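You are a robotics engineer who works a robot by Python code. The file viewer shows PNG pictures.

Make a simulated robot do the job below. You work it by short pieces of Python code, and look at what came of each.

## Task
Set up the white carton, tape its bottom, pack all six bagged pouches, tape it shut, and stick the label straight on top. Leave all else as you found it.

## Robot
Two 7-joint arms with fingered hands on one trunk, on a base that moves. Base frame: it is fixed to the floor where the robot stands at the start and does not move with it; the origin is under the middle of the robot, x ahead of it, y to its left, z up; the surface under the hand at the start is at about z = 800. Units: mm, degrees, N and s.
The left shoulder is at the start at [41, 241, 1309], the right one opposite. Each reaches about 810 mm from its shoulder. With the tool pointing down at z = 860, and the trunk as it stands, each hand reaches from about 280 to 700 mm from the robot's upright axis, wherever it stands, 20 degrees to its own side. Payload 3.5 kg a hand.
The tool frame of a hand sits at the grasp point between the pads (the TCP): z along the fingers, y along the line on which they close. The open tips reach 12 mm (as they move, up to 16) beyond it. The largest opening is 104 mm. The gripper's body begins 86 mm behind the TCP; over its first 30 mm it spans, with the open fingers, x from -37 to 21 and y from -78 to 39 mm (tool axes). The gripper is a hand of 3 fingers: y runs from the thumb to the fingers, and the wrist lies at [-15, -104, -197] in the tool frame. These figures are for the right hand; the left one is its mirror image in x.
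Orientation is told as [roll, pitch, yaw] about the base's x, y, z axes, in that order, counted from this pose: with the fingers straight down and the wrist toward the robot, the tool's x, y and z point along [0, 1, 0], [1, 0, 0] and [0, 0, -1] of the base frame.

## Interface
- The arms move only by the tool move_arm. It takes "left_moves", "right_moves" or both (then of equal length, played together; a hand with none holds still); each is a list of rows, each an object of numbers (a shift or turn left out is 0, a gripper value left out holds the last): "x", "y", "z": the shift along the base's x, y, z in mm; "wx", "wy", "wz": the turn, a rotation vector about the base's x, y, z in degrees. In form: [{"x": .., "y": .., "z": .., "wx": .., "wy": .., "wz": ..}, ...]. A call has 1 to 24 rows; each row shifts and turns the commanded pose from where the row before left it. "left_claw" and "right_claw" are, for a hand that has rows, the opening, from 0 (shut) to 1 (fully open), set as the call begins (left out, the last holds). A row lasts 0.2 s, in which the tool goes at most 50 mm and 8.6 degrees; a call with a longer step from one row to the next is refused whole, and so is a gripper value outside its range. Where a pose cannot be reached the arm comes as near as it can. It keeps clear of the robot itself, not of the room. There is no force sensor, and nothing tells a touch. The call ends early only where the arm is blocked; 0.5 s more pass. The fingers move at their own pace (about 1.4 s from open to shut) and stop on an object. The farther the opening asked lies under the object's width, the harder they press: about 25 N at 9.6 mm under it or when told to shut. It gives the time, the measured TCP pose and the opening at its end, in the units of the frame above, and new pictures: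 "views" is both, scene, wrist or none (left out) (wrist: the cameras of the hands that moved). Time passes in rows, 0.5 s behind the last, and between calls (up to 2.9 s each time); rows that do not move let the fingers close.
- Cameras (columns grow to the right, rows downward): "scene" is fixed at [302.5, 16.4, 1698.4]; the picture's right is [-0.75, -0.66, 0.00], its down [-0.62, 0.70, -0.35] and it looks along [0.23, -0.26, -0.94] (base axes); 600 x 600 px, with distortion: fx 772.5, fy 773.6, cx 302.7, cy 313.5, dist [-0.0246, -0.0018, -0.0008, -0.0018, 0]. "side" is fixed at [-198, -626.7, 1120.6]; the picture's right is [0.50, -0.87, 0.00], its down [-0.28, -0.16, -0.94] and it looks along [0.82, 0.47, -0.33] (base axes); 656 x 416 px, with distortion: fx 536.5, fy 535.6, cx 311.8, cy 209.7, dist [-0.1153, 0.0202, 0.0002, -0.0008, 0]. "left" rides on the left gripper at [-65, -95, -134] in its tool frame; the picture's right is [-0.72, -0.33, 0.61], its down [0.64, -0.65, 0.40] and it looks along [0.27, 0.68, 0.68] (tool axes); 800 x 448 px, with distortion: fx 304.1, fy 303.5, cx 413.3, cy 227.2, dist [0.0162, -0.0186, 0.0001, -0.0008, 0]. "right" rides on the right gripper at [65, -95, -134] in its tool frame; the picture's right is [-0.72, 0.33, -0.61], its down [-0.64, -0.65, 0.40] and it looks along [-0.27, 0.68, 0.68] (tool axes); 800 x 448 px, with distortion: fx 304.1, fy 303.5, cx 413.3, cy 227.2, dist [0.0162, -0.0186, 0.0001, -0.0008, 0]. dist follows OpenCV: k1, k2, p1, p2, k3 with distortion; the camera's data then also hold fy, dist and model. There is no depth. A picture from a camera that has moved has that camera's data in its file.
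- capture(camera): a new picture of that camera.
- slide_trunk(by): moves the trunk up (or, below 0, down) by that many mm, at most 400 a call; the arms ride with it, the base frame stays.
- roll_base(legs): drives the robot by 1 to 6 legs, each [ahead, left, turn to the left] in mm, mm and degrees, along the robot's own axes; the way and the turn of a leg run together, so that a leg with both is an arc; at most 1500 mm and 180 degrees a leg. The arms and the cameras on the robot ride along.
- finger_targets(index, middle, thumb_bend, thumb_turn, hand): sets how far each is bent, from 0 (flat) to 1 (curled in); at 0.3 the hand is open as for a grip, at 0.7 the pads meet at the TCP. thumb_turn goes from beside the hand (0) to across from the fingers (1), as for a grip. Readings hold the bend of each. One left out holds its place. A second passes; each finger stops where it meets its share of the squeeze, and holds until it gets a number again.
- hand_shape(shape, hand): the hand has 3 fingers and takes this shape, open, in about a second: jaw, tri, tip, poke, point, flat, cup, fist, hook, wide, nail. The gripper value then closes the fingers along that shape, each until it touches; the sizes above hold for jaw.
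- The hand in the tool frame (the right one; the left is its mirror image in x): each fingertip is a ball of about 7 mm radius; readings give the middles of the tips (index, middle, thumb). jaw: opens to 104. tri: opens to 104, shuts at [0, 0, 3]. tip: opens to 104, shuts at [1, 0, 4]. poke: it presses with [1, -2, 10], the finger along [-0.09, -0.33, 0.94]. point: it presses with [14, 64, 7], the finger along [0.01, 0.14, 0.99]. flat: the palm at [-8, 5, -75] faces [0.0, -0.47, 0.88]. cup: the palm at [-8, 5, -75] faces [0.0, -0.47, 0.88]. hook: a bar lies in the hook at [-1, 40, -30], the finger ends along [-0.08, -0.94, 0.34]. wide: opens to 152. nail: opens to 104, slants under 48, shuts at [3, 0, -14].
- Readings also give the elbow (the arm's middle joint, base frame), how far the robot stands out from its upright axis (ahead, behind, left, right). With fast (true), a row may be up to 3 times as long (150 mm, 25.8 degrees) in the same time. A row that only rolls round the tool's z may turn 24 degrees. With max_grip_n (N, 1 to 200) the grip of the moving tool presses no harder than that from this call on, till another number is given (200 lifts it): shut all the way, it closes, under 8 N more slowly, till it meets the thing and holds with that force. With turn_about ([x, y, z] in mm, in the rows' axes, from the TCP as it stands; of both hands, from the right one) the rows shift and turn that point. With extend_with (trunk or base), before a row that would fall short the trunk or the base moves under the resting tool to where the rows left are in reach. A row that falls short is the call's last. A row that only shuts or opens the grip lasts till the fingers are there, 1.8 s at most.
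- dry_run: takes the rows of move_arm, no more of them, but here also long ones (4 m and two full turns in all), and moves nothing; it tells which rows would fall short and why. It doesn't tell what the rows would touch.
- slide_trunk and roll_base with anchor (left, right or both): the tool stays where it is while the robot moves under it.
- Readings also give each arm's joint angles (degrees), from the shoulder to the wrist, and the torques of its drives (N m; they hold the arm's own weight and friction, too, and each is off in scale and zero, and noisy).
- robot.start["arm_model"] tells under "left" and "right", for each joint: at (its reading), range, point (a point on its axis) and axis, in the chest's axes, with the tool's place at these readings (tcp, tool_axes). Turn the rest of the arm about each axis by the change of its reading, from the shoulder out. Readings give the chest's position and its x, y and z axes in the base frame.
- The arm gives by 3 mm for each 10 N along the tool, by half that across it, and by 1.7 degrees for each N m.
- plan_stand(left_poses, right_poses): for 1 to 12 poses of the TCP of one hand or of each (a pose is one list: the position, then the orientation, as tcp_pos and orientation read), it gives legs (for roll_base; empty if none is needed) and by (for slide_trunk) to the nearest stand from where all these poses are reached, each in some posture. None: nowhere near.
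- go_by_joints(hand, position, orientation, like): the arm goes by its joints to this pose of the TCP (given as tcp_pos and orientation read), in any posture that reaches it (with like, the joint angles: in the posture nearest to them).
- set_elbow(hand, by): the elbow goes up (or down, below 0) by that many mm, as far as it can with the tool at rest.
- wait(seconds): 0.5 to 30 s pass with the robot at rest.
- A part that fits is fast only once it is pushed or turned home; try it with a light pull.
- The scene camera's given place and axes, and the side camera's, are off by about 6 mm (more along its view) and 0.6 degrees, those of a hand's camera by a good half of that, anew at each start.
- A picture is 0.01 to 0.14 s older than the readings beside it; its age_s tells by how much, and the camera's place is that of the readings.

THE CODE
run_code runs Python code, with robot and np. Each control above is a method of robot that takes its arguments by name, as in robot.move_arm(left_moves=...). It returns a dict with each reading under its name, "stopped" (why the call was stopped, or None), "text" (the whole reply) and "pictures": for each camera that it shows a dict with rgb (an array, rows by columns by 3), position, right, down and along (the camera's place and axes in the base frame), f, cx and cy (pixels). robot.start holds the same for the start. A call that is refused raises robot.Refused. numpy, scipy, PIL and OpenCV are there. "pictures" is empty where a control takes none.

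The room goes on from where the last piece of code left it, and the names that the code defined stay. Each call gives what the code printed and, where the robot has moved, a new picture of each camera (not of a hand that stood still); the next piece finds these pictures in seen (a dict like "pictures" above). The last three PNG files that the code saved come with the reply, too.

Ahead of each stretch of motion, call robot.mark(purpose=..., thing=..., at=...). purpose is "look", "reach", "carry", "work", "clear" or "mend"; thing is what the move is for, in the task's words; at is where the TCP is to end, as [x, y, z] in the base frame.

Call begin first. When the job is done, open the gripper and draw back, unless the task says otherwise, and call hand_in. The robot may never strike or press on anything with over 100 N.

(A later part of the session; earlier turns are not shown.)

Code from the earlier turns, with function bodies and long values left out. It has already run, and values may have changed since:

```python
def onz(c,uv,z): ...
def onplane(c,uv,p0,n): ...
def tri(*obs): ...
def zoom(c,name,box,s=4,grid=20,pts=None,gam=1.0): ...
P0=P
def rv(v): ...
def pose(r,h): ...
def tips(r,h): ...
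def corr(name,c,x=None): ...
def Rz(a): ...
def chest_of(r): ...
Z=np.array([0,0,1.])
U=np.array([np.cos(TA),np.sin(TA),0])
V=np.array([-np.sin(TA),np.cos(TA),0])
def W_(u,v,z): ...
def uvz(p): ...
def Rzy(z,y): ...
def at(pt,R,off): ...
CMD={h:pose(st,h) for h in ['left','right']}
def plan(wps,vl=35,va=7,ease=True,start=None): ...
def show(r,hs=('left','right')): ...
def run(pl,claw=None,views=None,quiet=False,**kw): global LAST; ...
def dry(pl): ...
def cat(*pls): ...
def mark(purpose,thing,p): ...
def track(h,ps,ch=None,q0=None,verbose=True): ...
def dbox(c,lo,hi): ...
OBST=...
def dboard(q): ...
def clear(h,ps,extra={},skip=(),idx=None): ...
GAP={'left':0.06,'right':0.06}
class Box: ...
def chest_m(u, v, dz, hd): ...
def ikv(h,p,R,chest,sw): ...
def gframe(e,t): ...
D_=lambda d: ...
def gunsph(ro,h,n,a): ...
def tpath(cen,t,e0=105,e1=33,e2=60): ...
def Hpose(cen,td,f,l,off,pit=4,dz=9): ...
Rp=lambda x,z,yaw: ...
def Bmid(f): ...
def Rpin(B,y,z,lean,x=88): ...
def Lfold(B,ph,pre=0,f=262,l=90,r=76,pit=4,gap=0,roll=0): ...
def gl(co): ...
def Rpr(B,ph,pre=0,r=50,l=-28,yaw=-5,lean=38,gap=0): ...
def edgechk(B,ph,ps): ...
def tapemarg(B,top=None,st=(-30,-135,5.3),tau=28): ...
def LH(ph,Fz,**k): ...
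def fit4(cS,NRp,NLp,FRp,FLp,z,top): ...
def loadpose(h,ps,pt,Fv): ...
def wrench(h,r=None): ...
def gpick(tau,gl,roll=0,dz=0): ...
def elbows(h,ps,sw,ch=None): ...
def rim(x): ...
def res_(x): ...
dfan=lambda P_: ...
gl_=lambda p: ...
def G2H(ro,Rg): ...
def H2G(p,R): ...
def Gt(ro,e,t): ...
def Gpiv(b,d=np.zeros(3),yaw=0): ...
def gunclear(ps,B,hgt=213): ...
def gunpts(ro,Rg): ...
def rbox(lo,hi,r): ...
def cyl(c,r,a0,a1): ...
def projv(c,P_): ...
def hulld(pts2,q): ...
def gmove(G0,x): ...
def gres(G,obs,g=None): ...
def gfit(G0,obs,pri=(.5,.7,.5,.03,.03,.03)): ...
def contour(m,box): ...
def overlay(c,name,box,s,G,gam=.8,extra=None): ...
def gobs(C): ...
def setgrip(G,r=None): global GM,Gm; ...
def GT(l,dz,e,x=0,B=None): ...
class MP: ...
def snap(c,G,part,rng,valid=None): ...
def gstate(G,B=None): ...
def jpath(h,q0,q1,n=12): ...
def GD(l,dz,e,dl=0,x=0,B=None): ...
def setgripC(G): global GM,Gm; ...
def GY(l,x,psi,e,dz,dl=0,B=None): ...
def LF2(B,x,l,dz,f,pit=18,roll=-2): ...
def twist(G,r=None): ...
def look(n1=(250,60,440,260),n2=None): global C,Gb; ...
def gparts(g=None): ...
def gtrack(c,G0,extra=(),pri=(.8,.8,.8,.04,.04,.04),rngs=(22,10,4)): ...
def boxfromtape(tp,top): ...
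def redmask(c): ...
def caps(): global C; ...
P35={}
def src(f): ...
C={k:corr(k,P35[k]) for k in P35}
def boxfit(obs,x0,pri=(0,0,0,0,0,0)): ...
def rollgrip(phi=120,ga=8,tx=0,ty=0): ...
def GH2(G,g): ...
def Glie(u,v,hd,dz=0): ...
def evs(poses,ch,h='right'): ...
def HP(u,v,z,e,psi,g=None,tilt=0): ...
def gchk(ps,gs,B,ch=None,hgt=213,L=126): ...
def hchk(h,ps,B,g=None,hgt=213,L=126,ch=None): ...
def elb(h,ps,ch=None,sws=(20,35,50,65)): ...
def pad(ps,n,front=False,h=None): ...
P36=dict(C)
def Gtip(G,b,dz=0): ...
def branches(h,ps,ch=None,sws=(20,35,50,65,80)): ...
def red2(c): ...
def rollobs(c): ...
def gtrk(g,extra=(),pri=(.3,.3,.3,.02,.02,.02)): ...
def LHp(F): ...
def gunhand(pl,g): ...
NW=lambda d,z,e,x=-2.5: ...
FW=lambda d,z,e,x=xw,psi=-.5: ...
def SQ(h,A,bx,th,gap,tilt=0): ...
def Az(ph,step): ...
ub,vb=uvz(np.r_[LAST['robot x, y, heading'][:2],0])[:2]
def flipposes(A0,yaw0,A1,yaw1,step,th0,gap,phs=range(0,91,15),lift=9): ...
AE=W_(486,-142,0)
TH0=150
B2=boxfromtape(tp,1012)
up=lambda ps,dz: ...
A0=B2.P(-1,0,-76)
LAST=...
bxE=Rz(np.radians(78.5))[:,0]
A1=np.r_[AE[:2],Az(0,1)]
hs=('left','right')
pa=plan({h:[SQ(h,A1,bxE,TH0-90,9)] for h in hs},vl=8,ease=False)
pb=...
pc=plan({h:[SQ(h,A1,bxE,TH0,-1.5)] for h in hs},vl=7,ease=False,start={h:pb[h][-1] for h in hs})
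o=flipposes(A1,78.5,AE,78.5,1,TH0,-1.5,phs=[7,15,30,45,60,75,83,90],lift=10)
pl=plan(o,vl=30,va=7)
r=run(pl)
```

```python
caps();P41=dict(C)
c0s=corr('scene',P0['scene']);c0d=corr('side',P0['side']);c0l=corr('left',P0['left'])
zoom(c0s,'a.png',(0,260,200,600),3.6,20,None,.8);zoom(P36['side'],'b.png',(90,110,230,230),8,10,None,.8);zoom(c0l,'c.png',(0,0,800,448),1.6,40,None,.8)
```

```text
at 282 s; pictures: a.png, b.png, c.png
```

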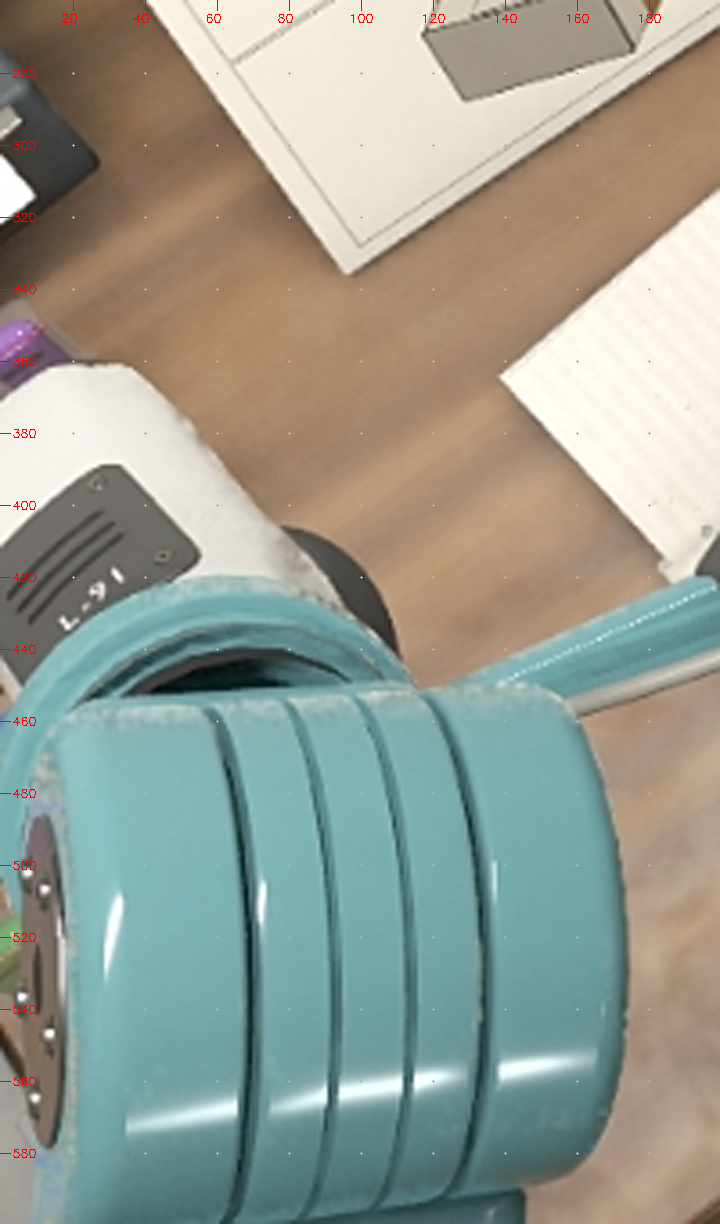

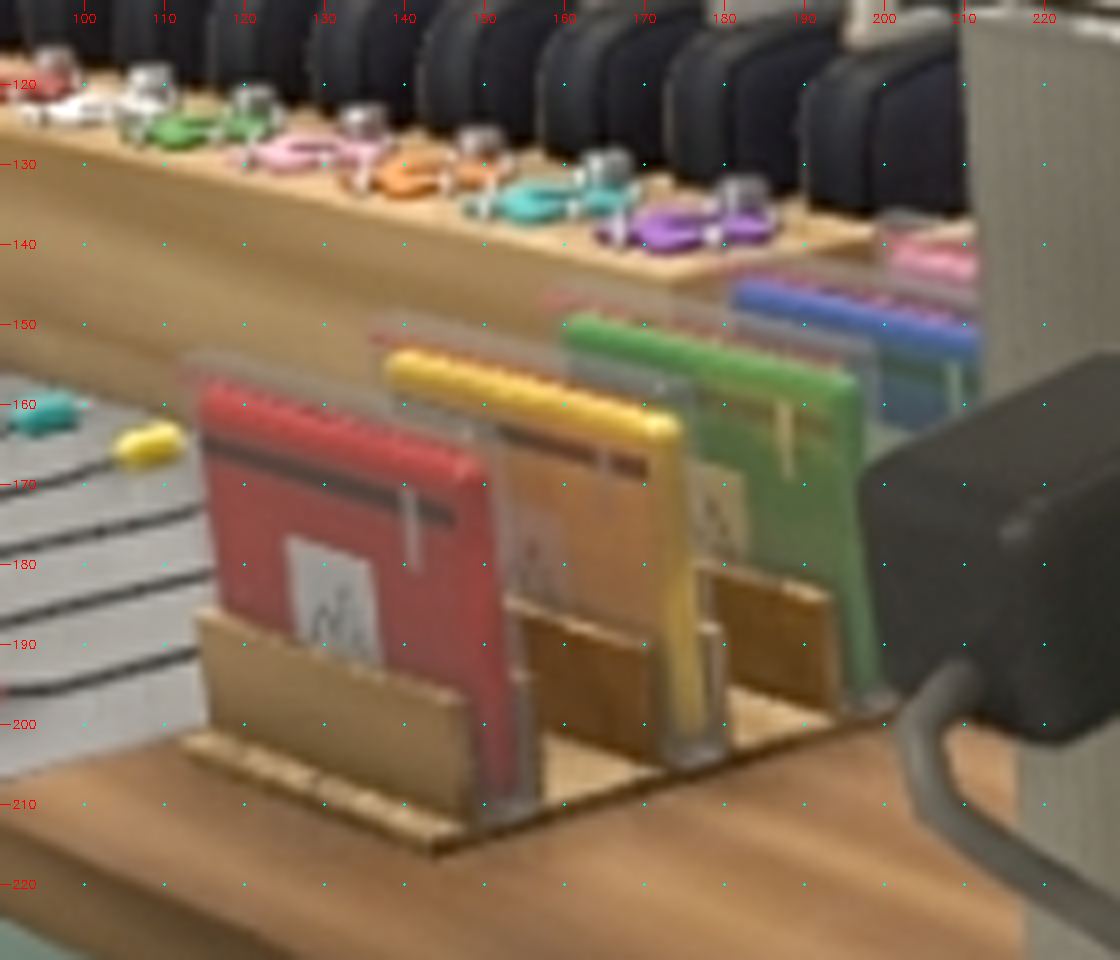

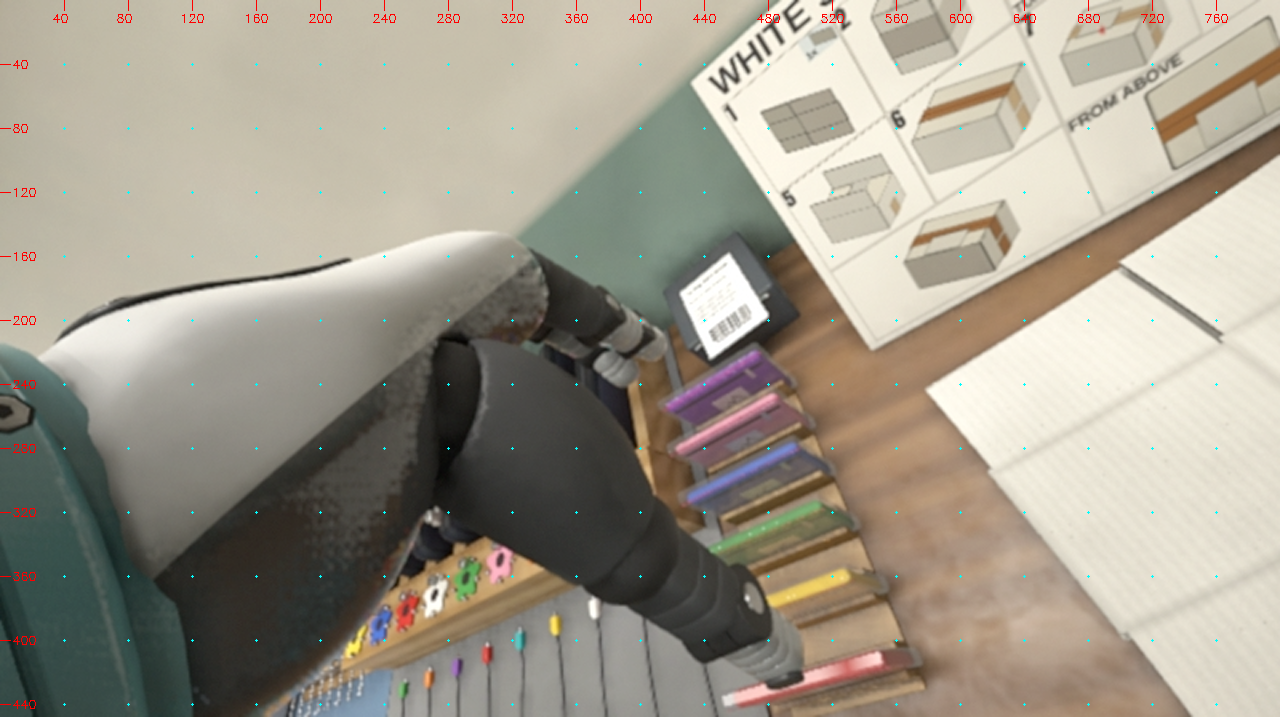

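```python
sd=P36['side'];sc=P36['scene']
PO={'red':([(c0l,(549,412)),(sd,(148.5,167)),(sc,(134,549))],[(c0l,(455,438)),(sd,(116,158.5))]),
'yellow':([(c0l,(528,360)),(sd,(172.5,162.5)),(sc,(107,506))],[(sd,(139,154.5)),(sc,(17,570))]),
'green':([(c0l,(512,316)),(sd,(195,157)),(sc,(81,466))],[(sd,(161,150)),(c0l,(446,345))]),
'blue':([(c0l,(497,280)),(sc,(55,428))],[(c0l,(431,311)),(sd,(182,146))]),
'pink':([(c0l,(484,248)),(sc,(31,390))],[(c0l,(423,283)),(sd,(201,141))]),
'purple':([(c0l,(472,222)),(sc,(7,354))],None)}
for k,(a,b) in PO.items():
    p,e=tri(*a);s=f'{k} right {uvz(p).round(1)} {e.round(1)}'
    if b: p,e=tri(*b);s+=f' left {uvz(p).round(1)} {e.round(1)}'
    print(s)
print('bag top',uvz(onplane(sd,(151,162),W_(430,0,0),U)),uvz(onplane(sd,(112,153.5),W_(430,0,0),U)),'divider top',uvz(onplane(sd,(147.5,197.5),W_(418,0,0),U)),'pouch bottom',uvz(onplane(sd,(153,211),W_(430,0,0),U)))
zoom(C['scene'],'a.png',(200,140,520,490),3.2,20,None,.8);zoom(P35['scene'],'b.png',(0,330,170,600),4,20,None,.8)
```

```text
red right [429.4 173.7 889.6] [1.4 1.3 2.3] left [429.4 287.8 888.9] [1.2 1.2]
yellow right [481.3 174.1 887.9] [0.6 0.7 1. ] left [479.6 281.6 888.4] [1.6 1.6]
green right [532.4 173.4 888.8] [1.4 0.7 1.7] left [527.3 272.9 890.1] [3.3 3.3]
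blue right [588.3 177.3 876. ] [0.9 0.9] left [584.2 284.7 887.1] [0.9 0.9]
pink right [636.1 175.1 886.9] [1.2 1.2] left [632.9 285.6 889.5] [0.9 0.9]
purple right [684.4 175.7 892.1] [0.4 0.4]
bag top [430.   162.53 900.81] [430.   299.83 896.69] divider top [418.   166.41 837.51] pouch bottom [430.   172.59 807.5 ]
at 282 s; pictures: a.png, b.png
```

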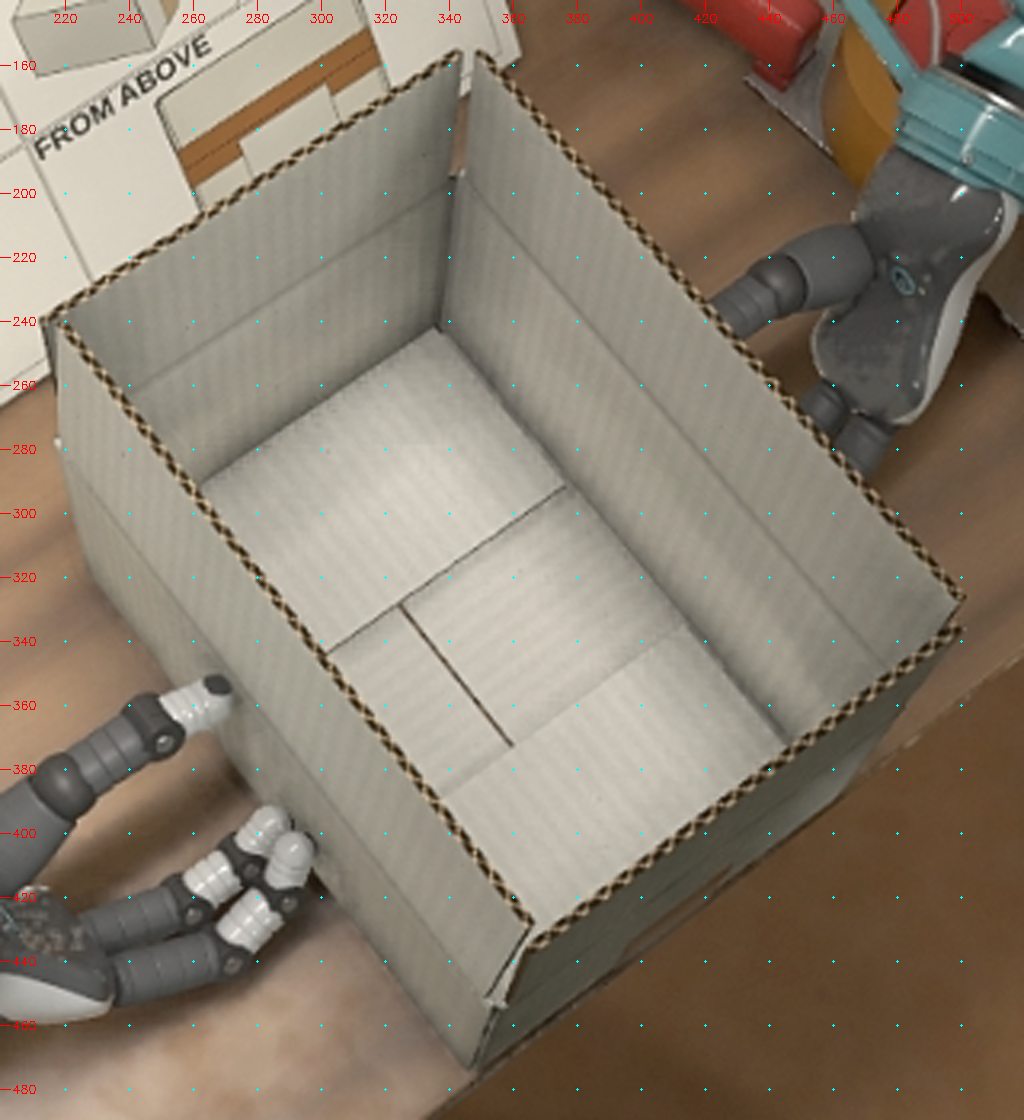

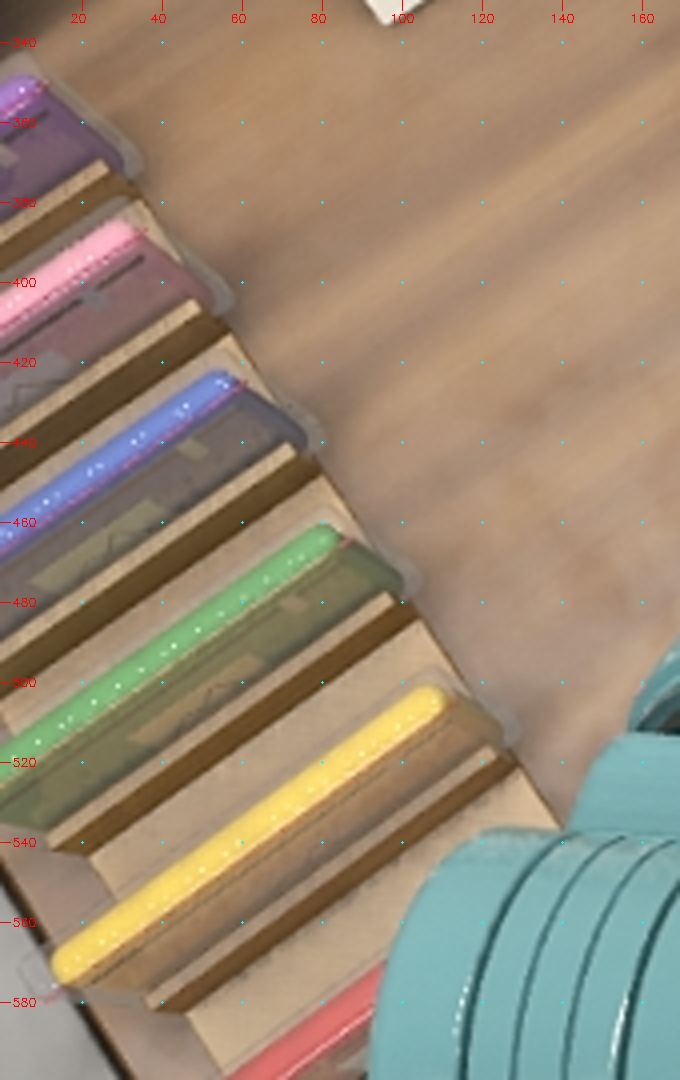

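```python
fc=[uvz(onz(C['scene'],q,1011)).round(1) for q in ((213,240),(343,156),(348,156),(500,326),(499,336),(365,436),(365,428),(219,241))];print(fc)
print('floor',[uvz(onz(C['scene'],q,807)).round(1) for q in ((337,242),(325,328),(360,373),(377,291),(412,334))])
def PG(u,v,z,tau,roll=5,yaw=0): return W_(u,v,z),rv(Z*yaw)@rv(V*tau)@rv(-U*roll)@Rzy(-Z,U)
for du,dv in ((0,0),(0,70),(30,120)):
 for dz in (-110,-50,0,50):
    ch=chest_m(ub+du,vb+dv,dz,-6.3)
    print(du,dv,dz,[evs([p],ch,'left')[0] for p in (PG(429,230,880,-8),PG(685,230,880,-8),PG(685,230,880,-18),PG(500,0,1090,-10),PG(500,-142,1085,5),PG(511,-142,880,22),PG(440,-142,1080,15),PG(415,-142,875,31))])
```

```text
[array([ 608.8,  -60.3, 1011. ]), array([ 607.9, -222.9, 1011. ]), array([ 604.8, -227. , 1011. ]), array([ 371. , -228.6, 1011. ]), array([ 364., -221., 1011.]), array([ 365.7,  -59.3, 1011. ]), array([ 371.4,  -63.9, 1011. ]), array([ 604.4,  -64.4, 1011. ])]
floor [array([ 605.2, -226.2,  807. ]), array([ 521.8, -142.8,  807. ]), array([ 451. , -141.8,  807. ]), array([ 521.7, -225. ,  807. ]), array([ 451.6, -223.9,  807. ])]
0 0 -110 [17, 37, 52, 18, 29, 28, 26, 33]
0 0 -50 [27, 11, 24, 20, 33, 25, 33, 31]
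0 0 0 [37, -99, -3, 23, 33, 21, 34, 28]
0 0 50 [47, -99, -99, 27, 32, 10, 34, 25]
0 70 -110 [11, 49, 62, 24, 20, 15, 21, 20]
0 70 -50 [21, 23, 36, 26, 20, 11, 21, 18]
0 70 0 [32, -2, 9, 29, 20, 3, 21, 15]
0 70 50 [42, -99, -99, 32, 19, -99, 21, 11]
30 120 -110 [3, 59, 58, 22, 11, 7, 11, 11]
30 120 -50 [14, 49, 57, 25, 11, 3, 12, 10]
30 120 0 [25, 23, 34, 28, 11, -5, 12, 7]
30 120 50 [35, 1, 10, 31, 11, -99, 12, 2]
at 282 s; pictures: none, as the robot has not moved
```

```python
BU=Box(486.5,-143,78.5,928)
WALLS={'far':((606,-230,801),(610,-56,1011)),'near':((362,-230,801),(367,-56,1011)),'left':((363,-65,801),(610,-55,1011)),'right':((363,-231,801),(610,-226,1011))}
PU=[429.5,480.6,531.7,582.8,633.9,685.]
OBST['gun']=((425,-520,800),(740,-365,860))
def PG(u,v,z,tau,roll=3,yaw=0): return W_(u,v,z),rv(Z*yaw)@rv(V*tau)@rv(-U*roll)@Rzy(-Z,U)
def pouches(i0): return {f'p{i}':((PU[i]-7,162,806),(PU[i]+7,300,899)) for i in range(i0,6)}
g0=PG(PU[0]-1,230,880,-8);a0=up(g0,48)
ch=chest_of(LAST);k=ikv('left',*a0,ch,np.array([30.,50,70]));print(k[0].round(),k[1].round())
q0=np.array(LAST['left_joint angles']);q1=k[0][0][1] if k[0][0][1][5]<0 else k[0][1][1]
ps,el=jpath('left',q0,q1,4);print([uvz(p).round() for p,R in ps])
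AU=np.r_[AE[:2],877.5];rel={h:SQ(h,AU,bxE,TH0-90,12) for h in hs}
wL=[rel['left'],(W_(470,30,925),ps[1][1]),(W_(440,150,950),ps[2][1]),a0]
wR=[rel['right']]+[SQ('right',AU+Z*z,bxE,TH0-90,g) for z,g in ((3,18),(4,20),(5,20))]
pl=plan({'left':wL,'right':wR},vl=35,va=8);print(len(pl['left']));GAP['left']=.4
clear('left',pl['left'],extra={**WALLS,**pouches(0)},skip=('rack',));track('left',pl['left']);d=dry(pl)
```

```text
[[[   6.   32.   14.  133.   38.  -85.   10.]
  [   1.   49.    7.  133.   41.  -73.   25.]
  [  -0.   67.   -1.  133.   42.  -61.   40.]]

 [[   6.   32.   14.  133. -142.   85. -170.]
  [   1.   49.    7.  133. -139.   73. -155.]
  [  -0.   67.   -1.  133. -138.   61. -140.]]] [[11. 11. 11.]
 [ 2. 11. 11.]]
[array([486., -43., 877.]), array([457.,  10., 872.]), array([441., 108., 874.]), array([428., 230., 928.])]
21
left clear {'table': (20, 0, 5), 'left': (12, 0, 2), 'p0': (22, 20, 2), 'p1': (15, 10, 6), 'p2': (19, 0, 16), 'p3': (34, 0, 16), 'p4': (51, 0, 17)}
left [(60, 30, 1), (60, 31, 5), (60, 32, 4), (60, 33, 4), (60, 35, 4), (60, 36, 4), (60, 38, 5), (60, 37, 3), (60, 37, 4), (60, 37, 4), (60, 36, 5), (65, 33, 5), (70, 30, 6), (70, 27, 4), (70, 25, 4), (75, 22, 4), (80, 19, 4), (85, 16, 6), (85, 14, 12), (90, 11, 10), (90, 10, 8)] [ 17.  84. -28. 133.  38. -48.  58.]
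every row is in reach
left fingertips at the last pose, as now bent (base frame): [[498.0, 126.0, 928.0], [502.0, 143.0, 928.0], [428.0, 147.0, 918.0]]
right fingertips at the last pose, as now bent (base frame): [[412.0, -345.0, 846.0], [398.0, -342.0, 855.0], [445.0, -353.0, 919.0]]
at 282 s; pictures: scene, side
```

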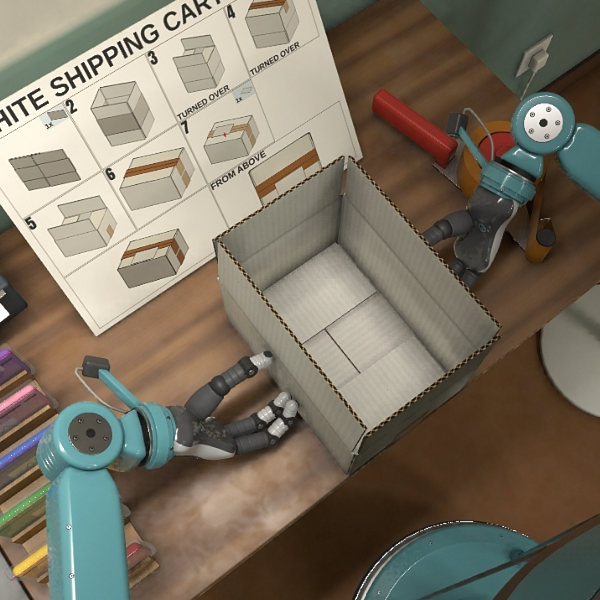

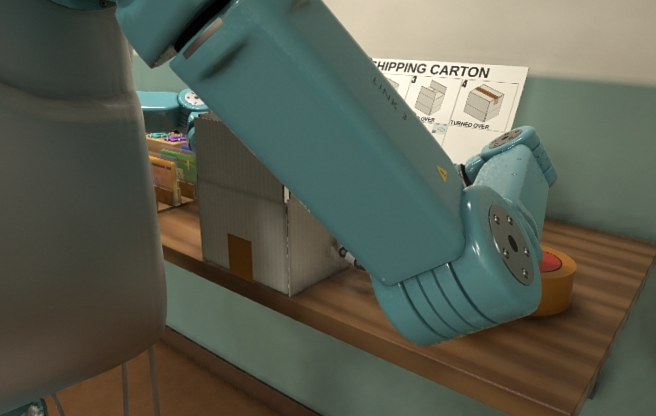

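```python
mark('clear','white carton',rel['left'][0])
r=run(plan({h:[SQ(h,AU,bxE,TH0-90,g)] for h,g in (('left',14),('right',20))},vl=9,ease=False),quiet=True)
mark('reach','red pouch',g0[0])
pl=plan({'left':wL[1:]},vl=38,va=8.2);print(len(pl['left']))
r=run(pl,claw={'left':.25});print(r['left_fingertips'],uvz(tips(r,'left')),uvz(np.array(r['left_elbow'])))
caps();zoom(C['left'],'a.png',(280,120,640,448),3,20,[W_(PU[i],v,889) for i in range(3) for v in (174,285)],.8)
```

```text
20
left uvz [429.17 228.45 926.8 ] xyz [466.1 138.3 926.8] err [ 0.35 -1.65 -1.2 ] [-0.12 -0.08 -0.11] gap 24.3 q [33, 86, -44, 133, 36, -47, 61]
[[-6.4, 19.7, 3.5], [10.9, 20.4, 4.2], [-0.1, -21.2, 3.0]] [[449.11 221.83 926.46]
 [450.06 239.07 924.94]
 [408.6  228.22 920.85]] [  79.87  415.97 1166.  ]
at 288 s; pictures: scene, right, left, side, a.png
```

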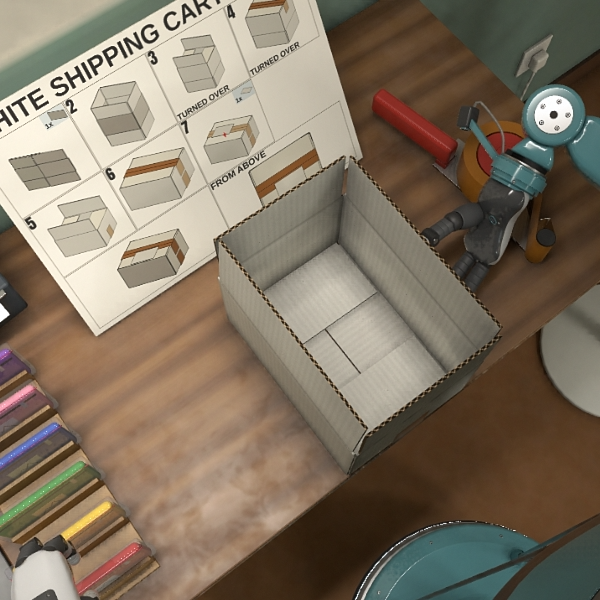

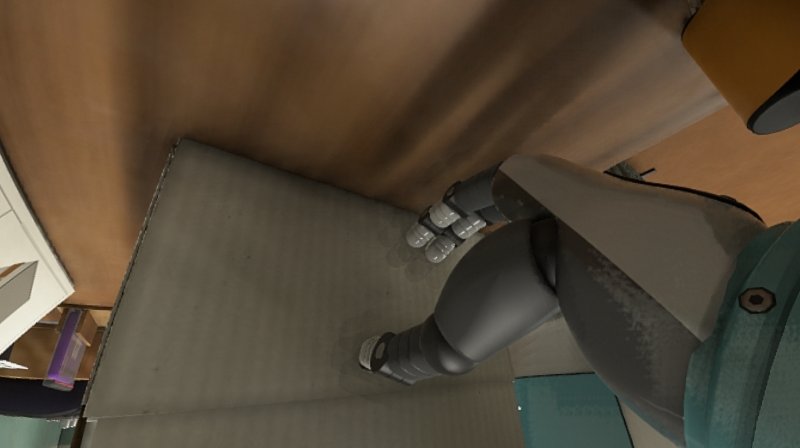

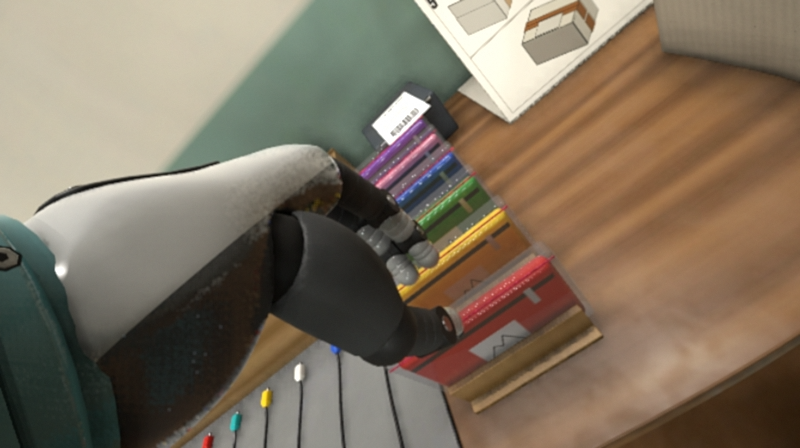

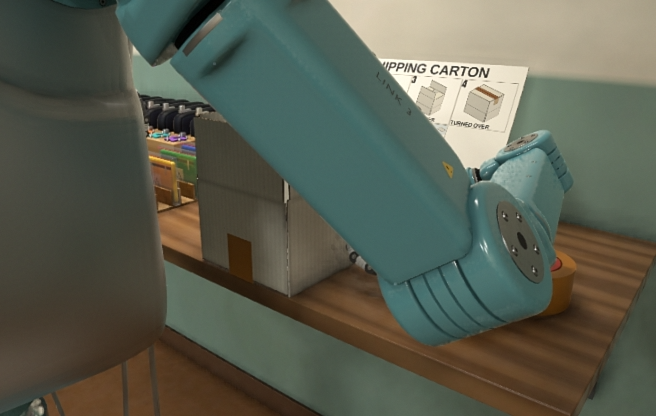

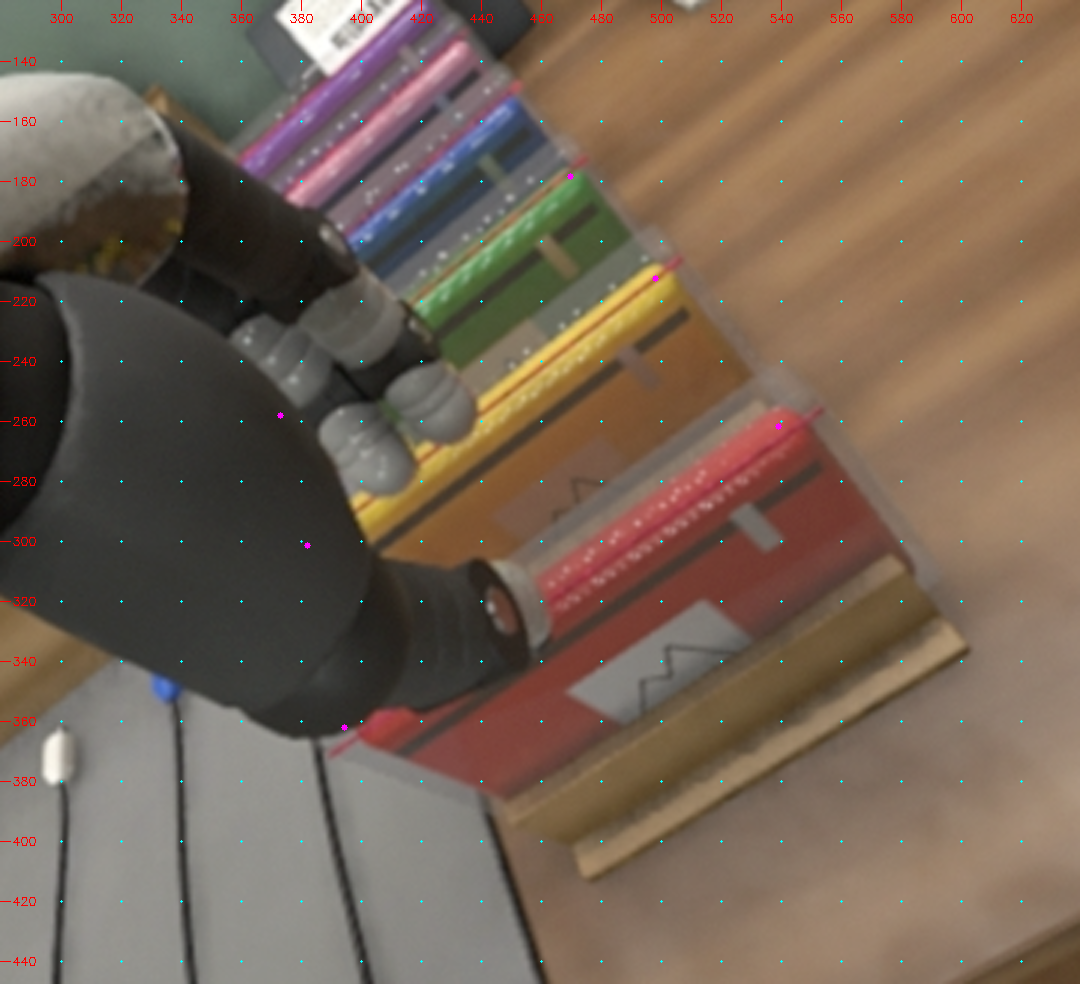

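```python
print([uvz(onz(C['left'],q,z)).round(1) for q,z in (((390,371),893),((554,256),893),((536,243),899),((548,250),899),((399,365),889),((548,260),889))])
g0=PG(PU[0]-.5,227.5,885,-8)
r=run(plan({'left':[g0]},vl=16,ease=False),quiet=True)
r=run({'left':[CMD['left']]},claw={'left':0},max_grip_n=10);print(r['left_fingertips'],uvz(tips(r,'left')),r['clock'])
```

```text
[array([423.3, 286.8, 893. ]), array([424.5, 166. , 893. ]), array([433.6, 168.8, 899. ]), array([425.5, 166.6, 899. ]), array([425.8, 281.9, 889. ]), array([427.2, 169.6, 889. ])]
left uvz [429.82 226.24 884.4 ] xyz [466.3 136.  884.4] err [ 0.56 -1.4  -0.6 ] [-0.1   0.02 -0.01] gap 7.5 q [28, 81, -47, 129, 28, -45, 64]
[[-5.7, 10.1, 3.7], [11.1, 10.0, 4.5], [0.1, -12.1, 2.6]] [[440.3  220.34 882.45]
 [440.44 237.08 880.75]
 [418.2  226.19 880.14]] 290.0
at 290 s; pictures: scene, left, side
```

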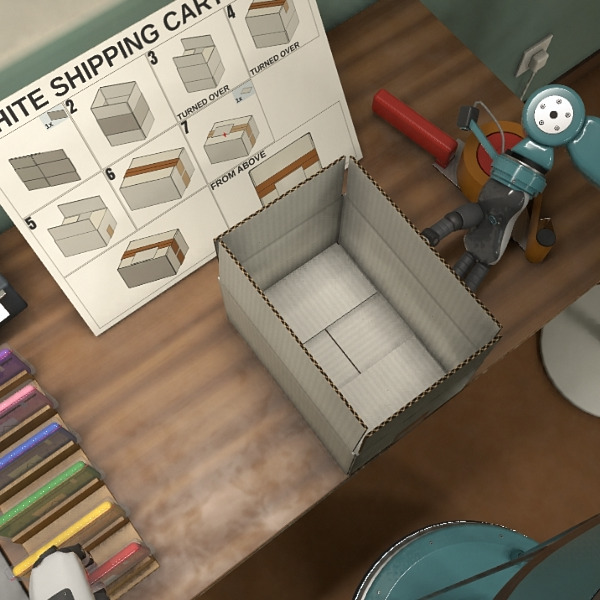

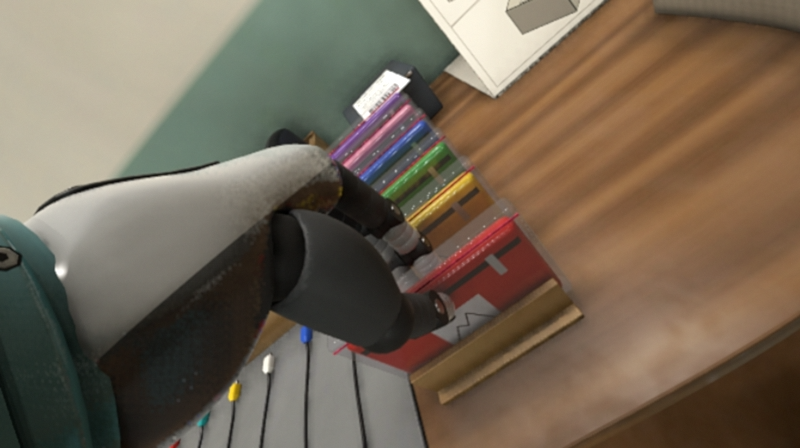

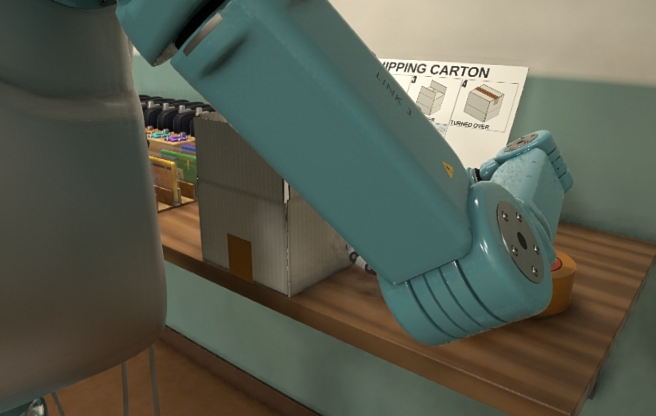

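```python
def pouchpts(g,i):
    P_=np.array([W_(PU[i]+a,226.4+b,z) for a in (-5.5,5.5) for b in np.linspace(-63,63,7) for z in (806,835,865,899)]);return (P_-g[0])@g[1],(W_(PU[i],226.4,806)-g[0])@g[1]
def pchk(ps,PT,i,stack={}):
    ob={**WALLS,**pouches(i+1),**stack,'div':((408,165,800),(705,290,838))};best={}
    for j,(p,R) in enumerate(ps):
        q=uvz(p+PT@R.T)
        for k,b in ob.items():
            if k=='div' and j<3: continue
            d=dbox(q,*b).min()
            if k not in best or d<best[k][0]: best[k]=(round(float(d)),j)
    print('pouch',{k:v for k,v in best.items() if v[0]<45},'board',min(round(dboard(uvz(p+PT@R.T)).min()) for p,R in ps))
VB=-143.
def carry_way(i,g,bot,ub_,zb,tau):
    fin=at(W_(ub_,VB,zb),PG(0,0,0,tau)[1],bot);uf=uvz(fin[0])[0];ui=uvz(g[0])[0];um=min(max(uf-6,452),505)
    return [up(g,52),PG(ui*.72+um*.28,140,1035,-9),PG(ui*.15+um*.85,5,1112,-3+tau*.15),PG(um,VB+8,1100,tau*.55),PG((um+uf*3)/4,VB,max(985,fin[0][2]+60),tau*.95),fin]
PT,bot=pouchpts(pose(LAST,'left'),0)
wL=carry_way(0,g0,bot,492,813,16);pl=plan({'left':wL},vl=42,va=7);print(len(pl['left']));GAP['left']=.1
pchk(pl['left'],PT,0);clear('left',pl['left'],extra={**WALLS,**pouches(1)},skip=('rack',));print(evs(pl['left'],chest_of(LAST),'left'));d=dry(pl)
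```

```text
20
pouch {'left': (12, 13), 'right': (20, 19), 'p1': (36, 2)} board 172
left clear {'far': (16, 19, 9), 'left': (18, 19, 15), 'right': (15, 19, 17), 'p1': (20, 0, 4)}
(4, [12, 10, 7, 5, 4, 5, 9, 15, 21, 27, 30, 28, 27, 27, 30, 30, 29, 28, 28, 27])
every row is in reach
left fingertips at the last pose, as now bent (base frame): [[491.0, -253.0, 877.0], [495.0, -237.0, 876.0], [472.0, -243.0, 884.0]]
at 290 s; pictures: scene, side
```

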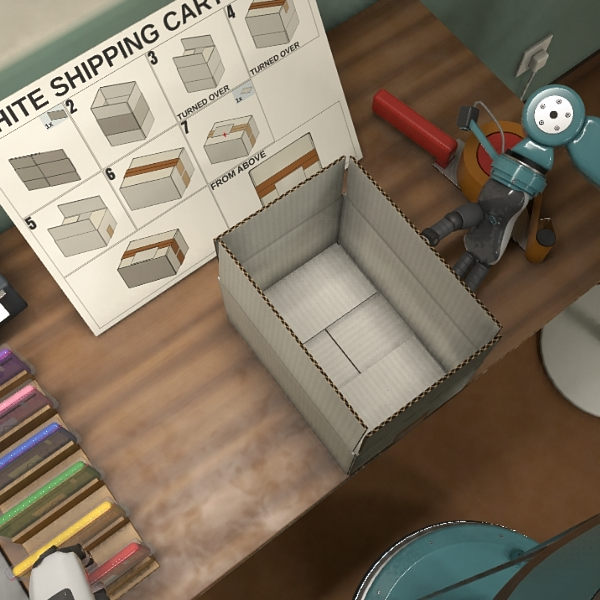

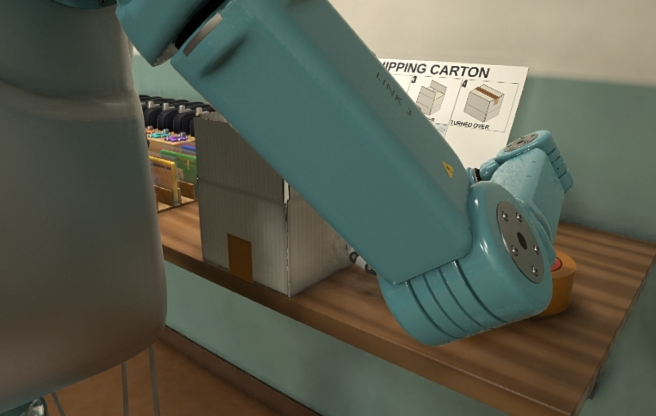

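```python
def carry_way(i,g,bot,ub_,zb,tau):
    fin=at(W_(ub_,VB,zb),PG(0,0,0,tau)[1],bot);uf=uvz(fin[0])[0];ui=uvz(g[0])[0];um=min(max(uf-10,445),505)
    return [up(g,50),PG(ui*.72+um*.28,135,1035,-3 if i<2 else -9),PG(ui*.15+um*.85,0,1114,-1+tau*.15),PG(um,VB+3,1104,tau*.55),PG((um+uf*3)/4,VB,max(985,fin[0][2]+60),tau*.95),fin]
wL=carry_way(0,g0,bot,492,813,16)
mark('carry','red pouch into the carton',wL[-1][0])
r=run(plan({'left':wL[:4]},vl=42,va=7));print(r['left_fingertips'])
caps();p,R=pose(r,'left');W3=p+PT[[0,3,24,27,28,31,52,55]]@R.T
zoom(C['left'],'a.png',(280,120,720,448),2.5,20,W3,.8);zoom(C['side'],'b.png',(150,0,350,200),5,20,W3,.8)
```

```text
left uvz [ 504.82 -141.39 1102.4 ] xyz [ 466.5 -239.2 1102.4] err [-0.45 -1.33 -1.6 ] [-0.1   0.02  0.02] gap 7.1 q [105, 6, -77, 92, 71, -96, 78]
[[-5.7, 10.1, 3.7], [11.1, 10.0, 4.5], [0.1, -12.1, 2.6]]
at 293 s; pictures: scene, left, side, a.png, b.png
```

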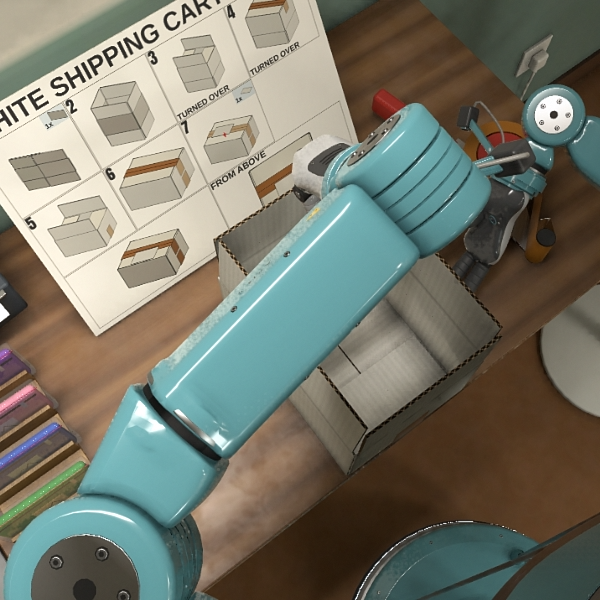

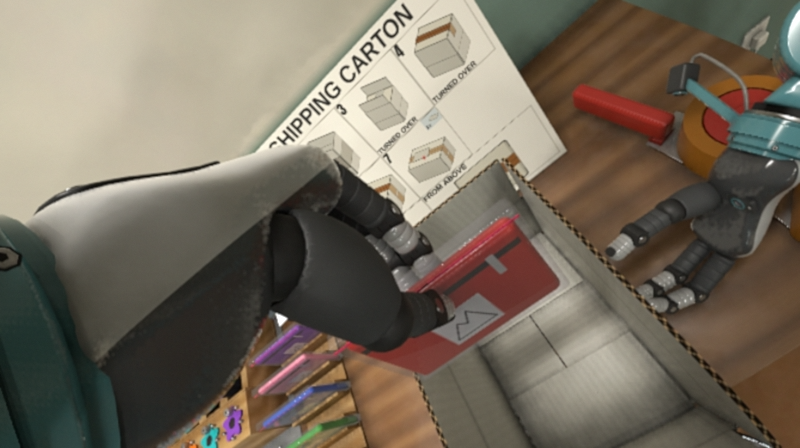

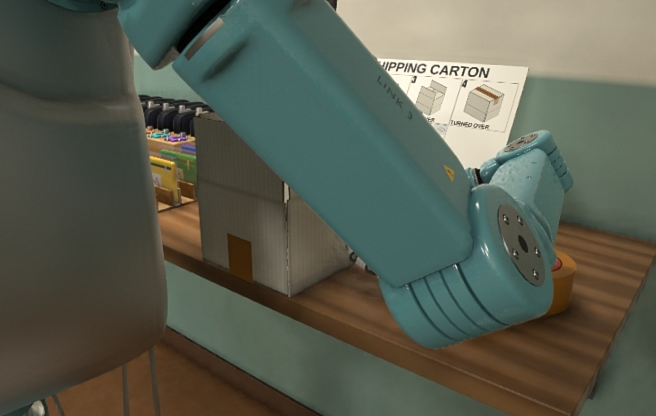

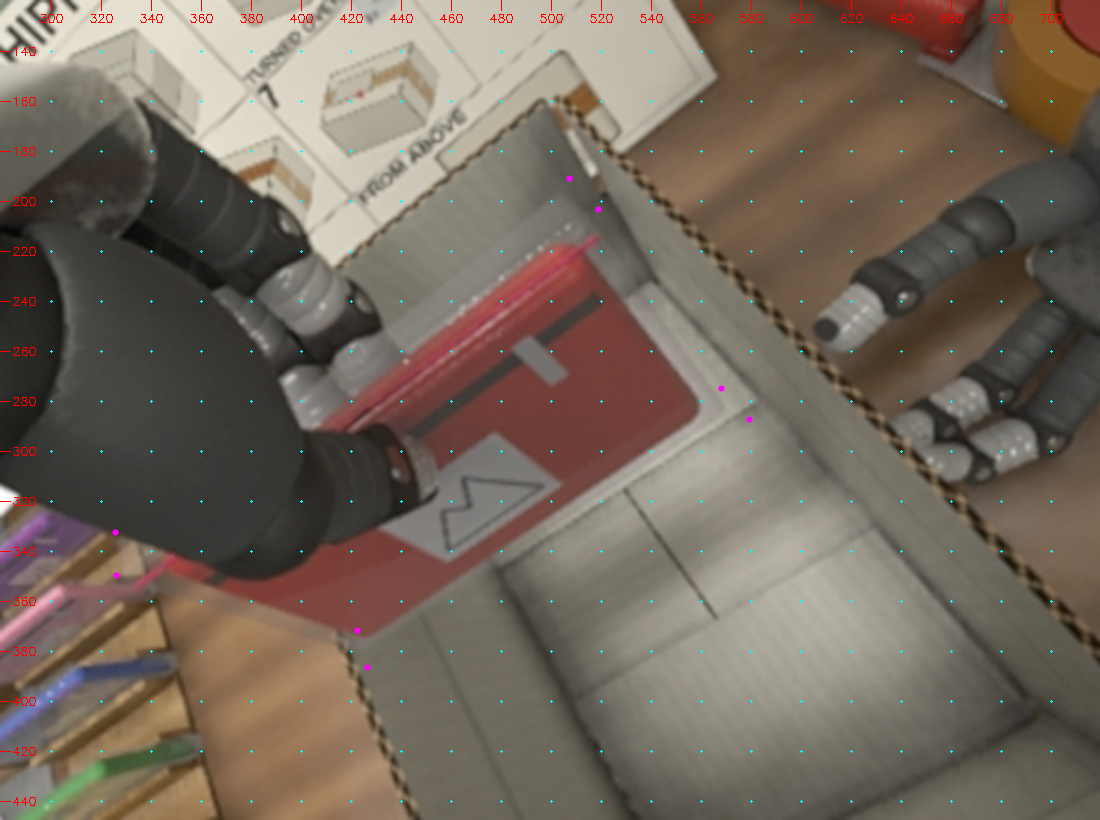

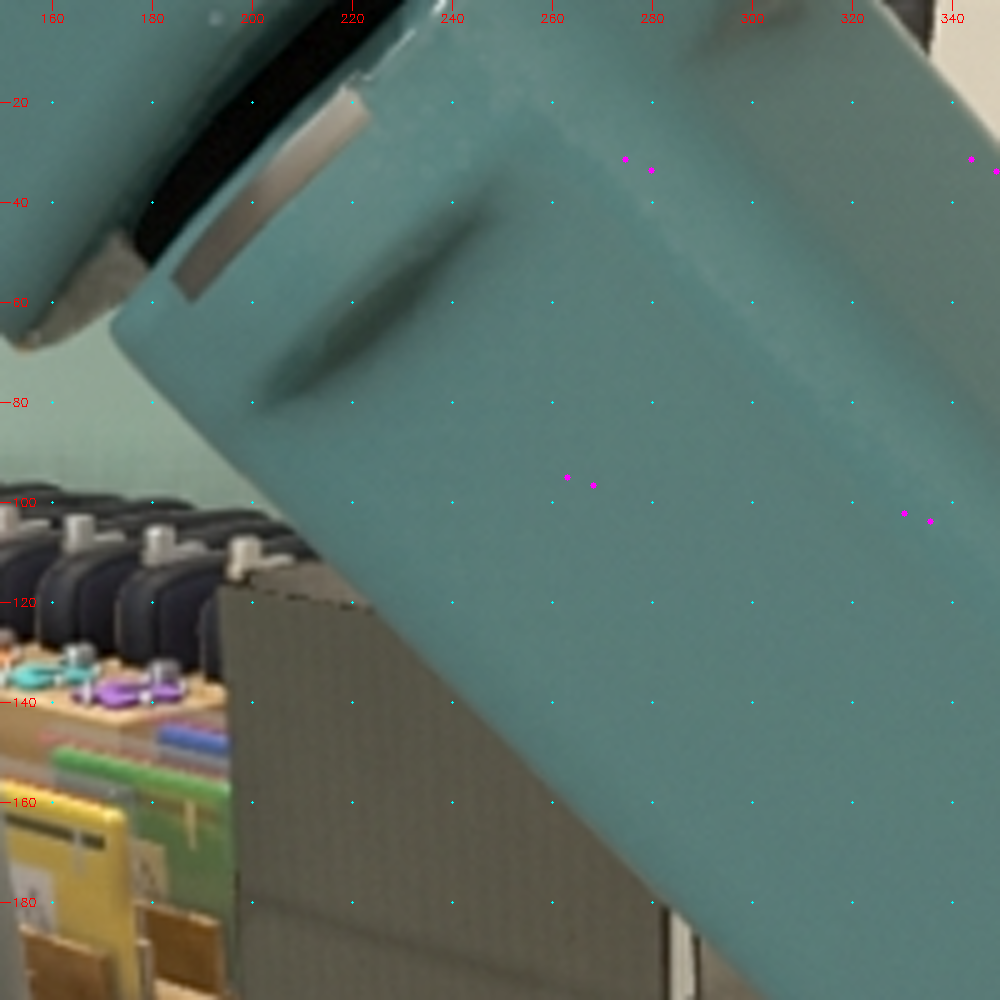

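```python
fin=up(wL[-1],-1)
r=run(plan({'left':[wL[4],fin]},vl=38,va=7),quiet=True)
show(r,('left',))
mark('clear','red pouch',fin[0]+Z*100)
pl=cat({'left':[CMD['left']]*1},plan({'left':[PG(*uvz(fin[0])+[-3,0,45],14),PG(505,VB,1045,6)]},vl=40))
r=run(pl,claw={'left':.25})
```

```text
left uvz [ 523.69 -142.35  880.8 ] xyz [ 484.8 -243.9  880.8] err [-0.29  1.03 -2.69] [-0.07  0.12 -0.17] gap 7.1 q [84, 4, -91, 80, 58, -77, 75]
left uvz [ 503.24 -144.16 1043.6 ] xyz [ 464.4 -241.6 1043.6] err [-1.95 -0.79 -1.4 ] [0.08 0.39 0.  ] gap 23.0 q [100, 8, -82, 97, 63, -92, 83]
at 298 s; pictures: scene, left, side
```

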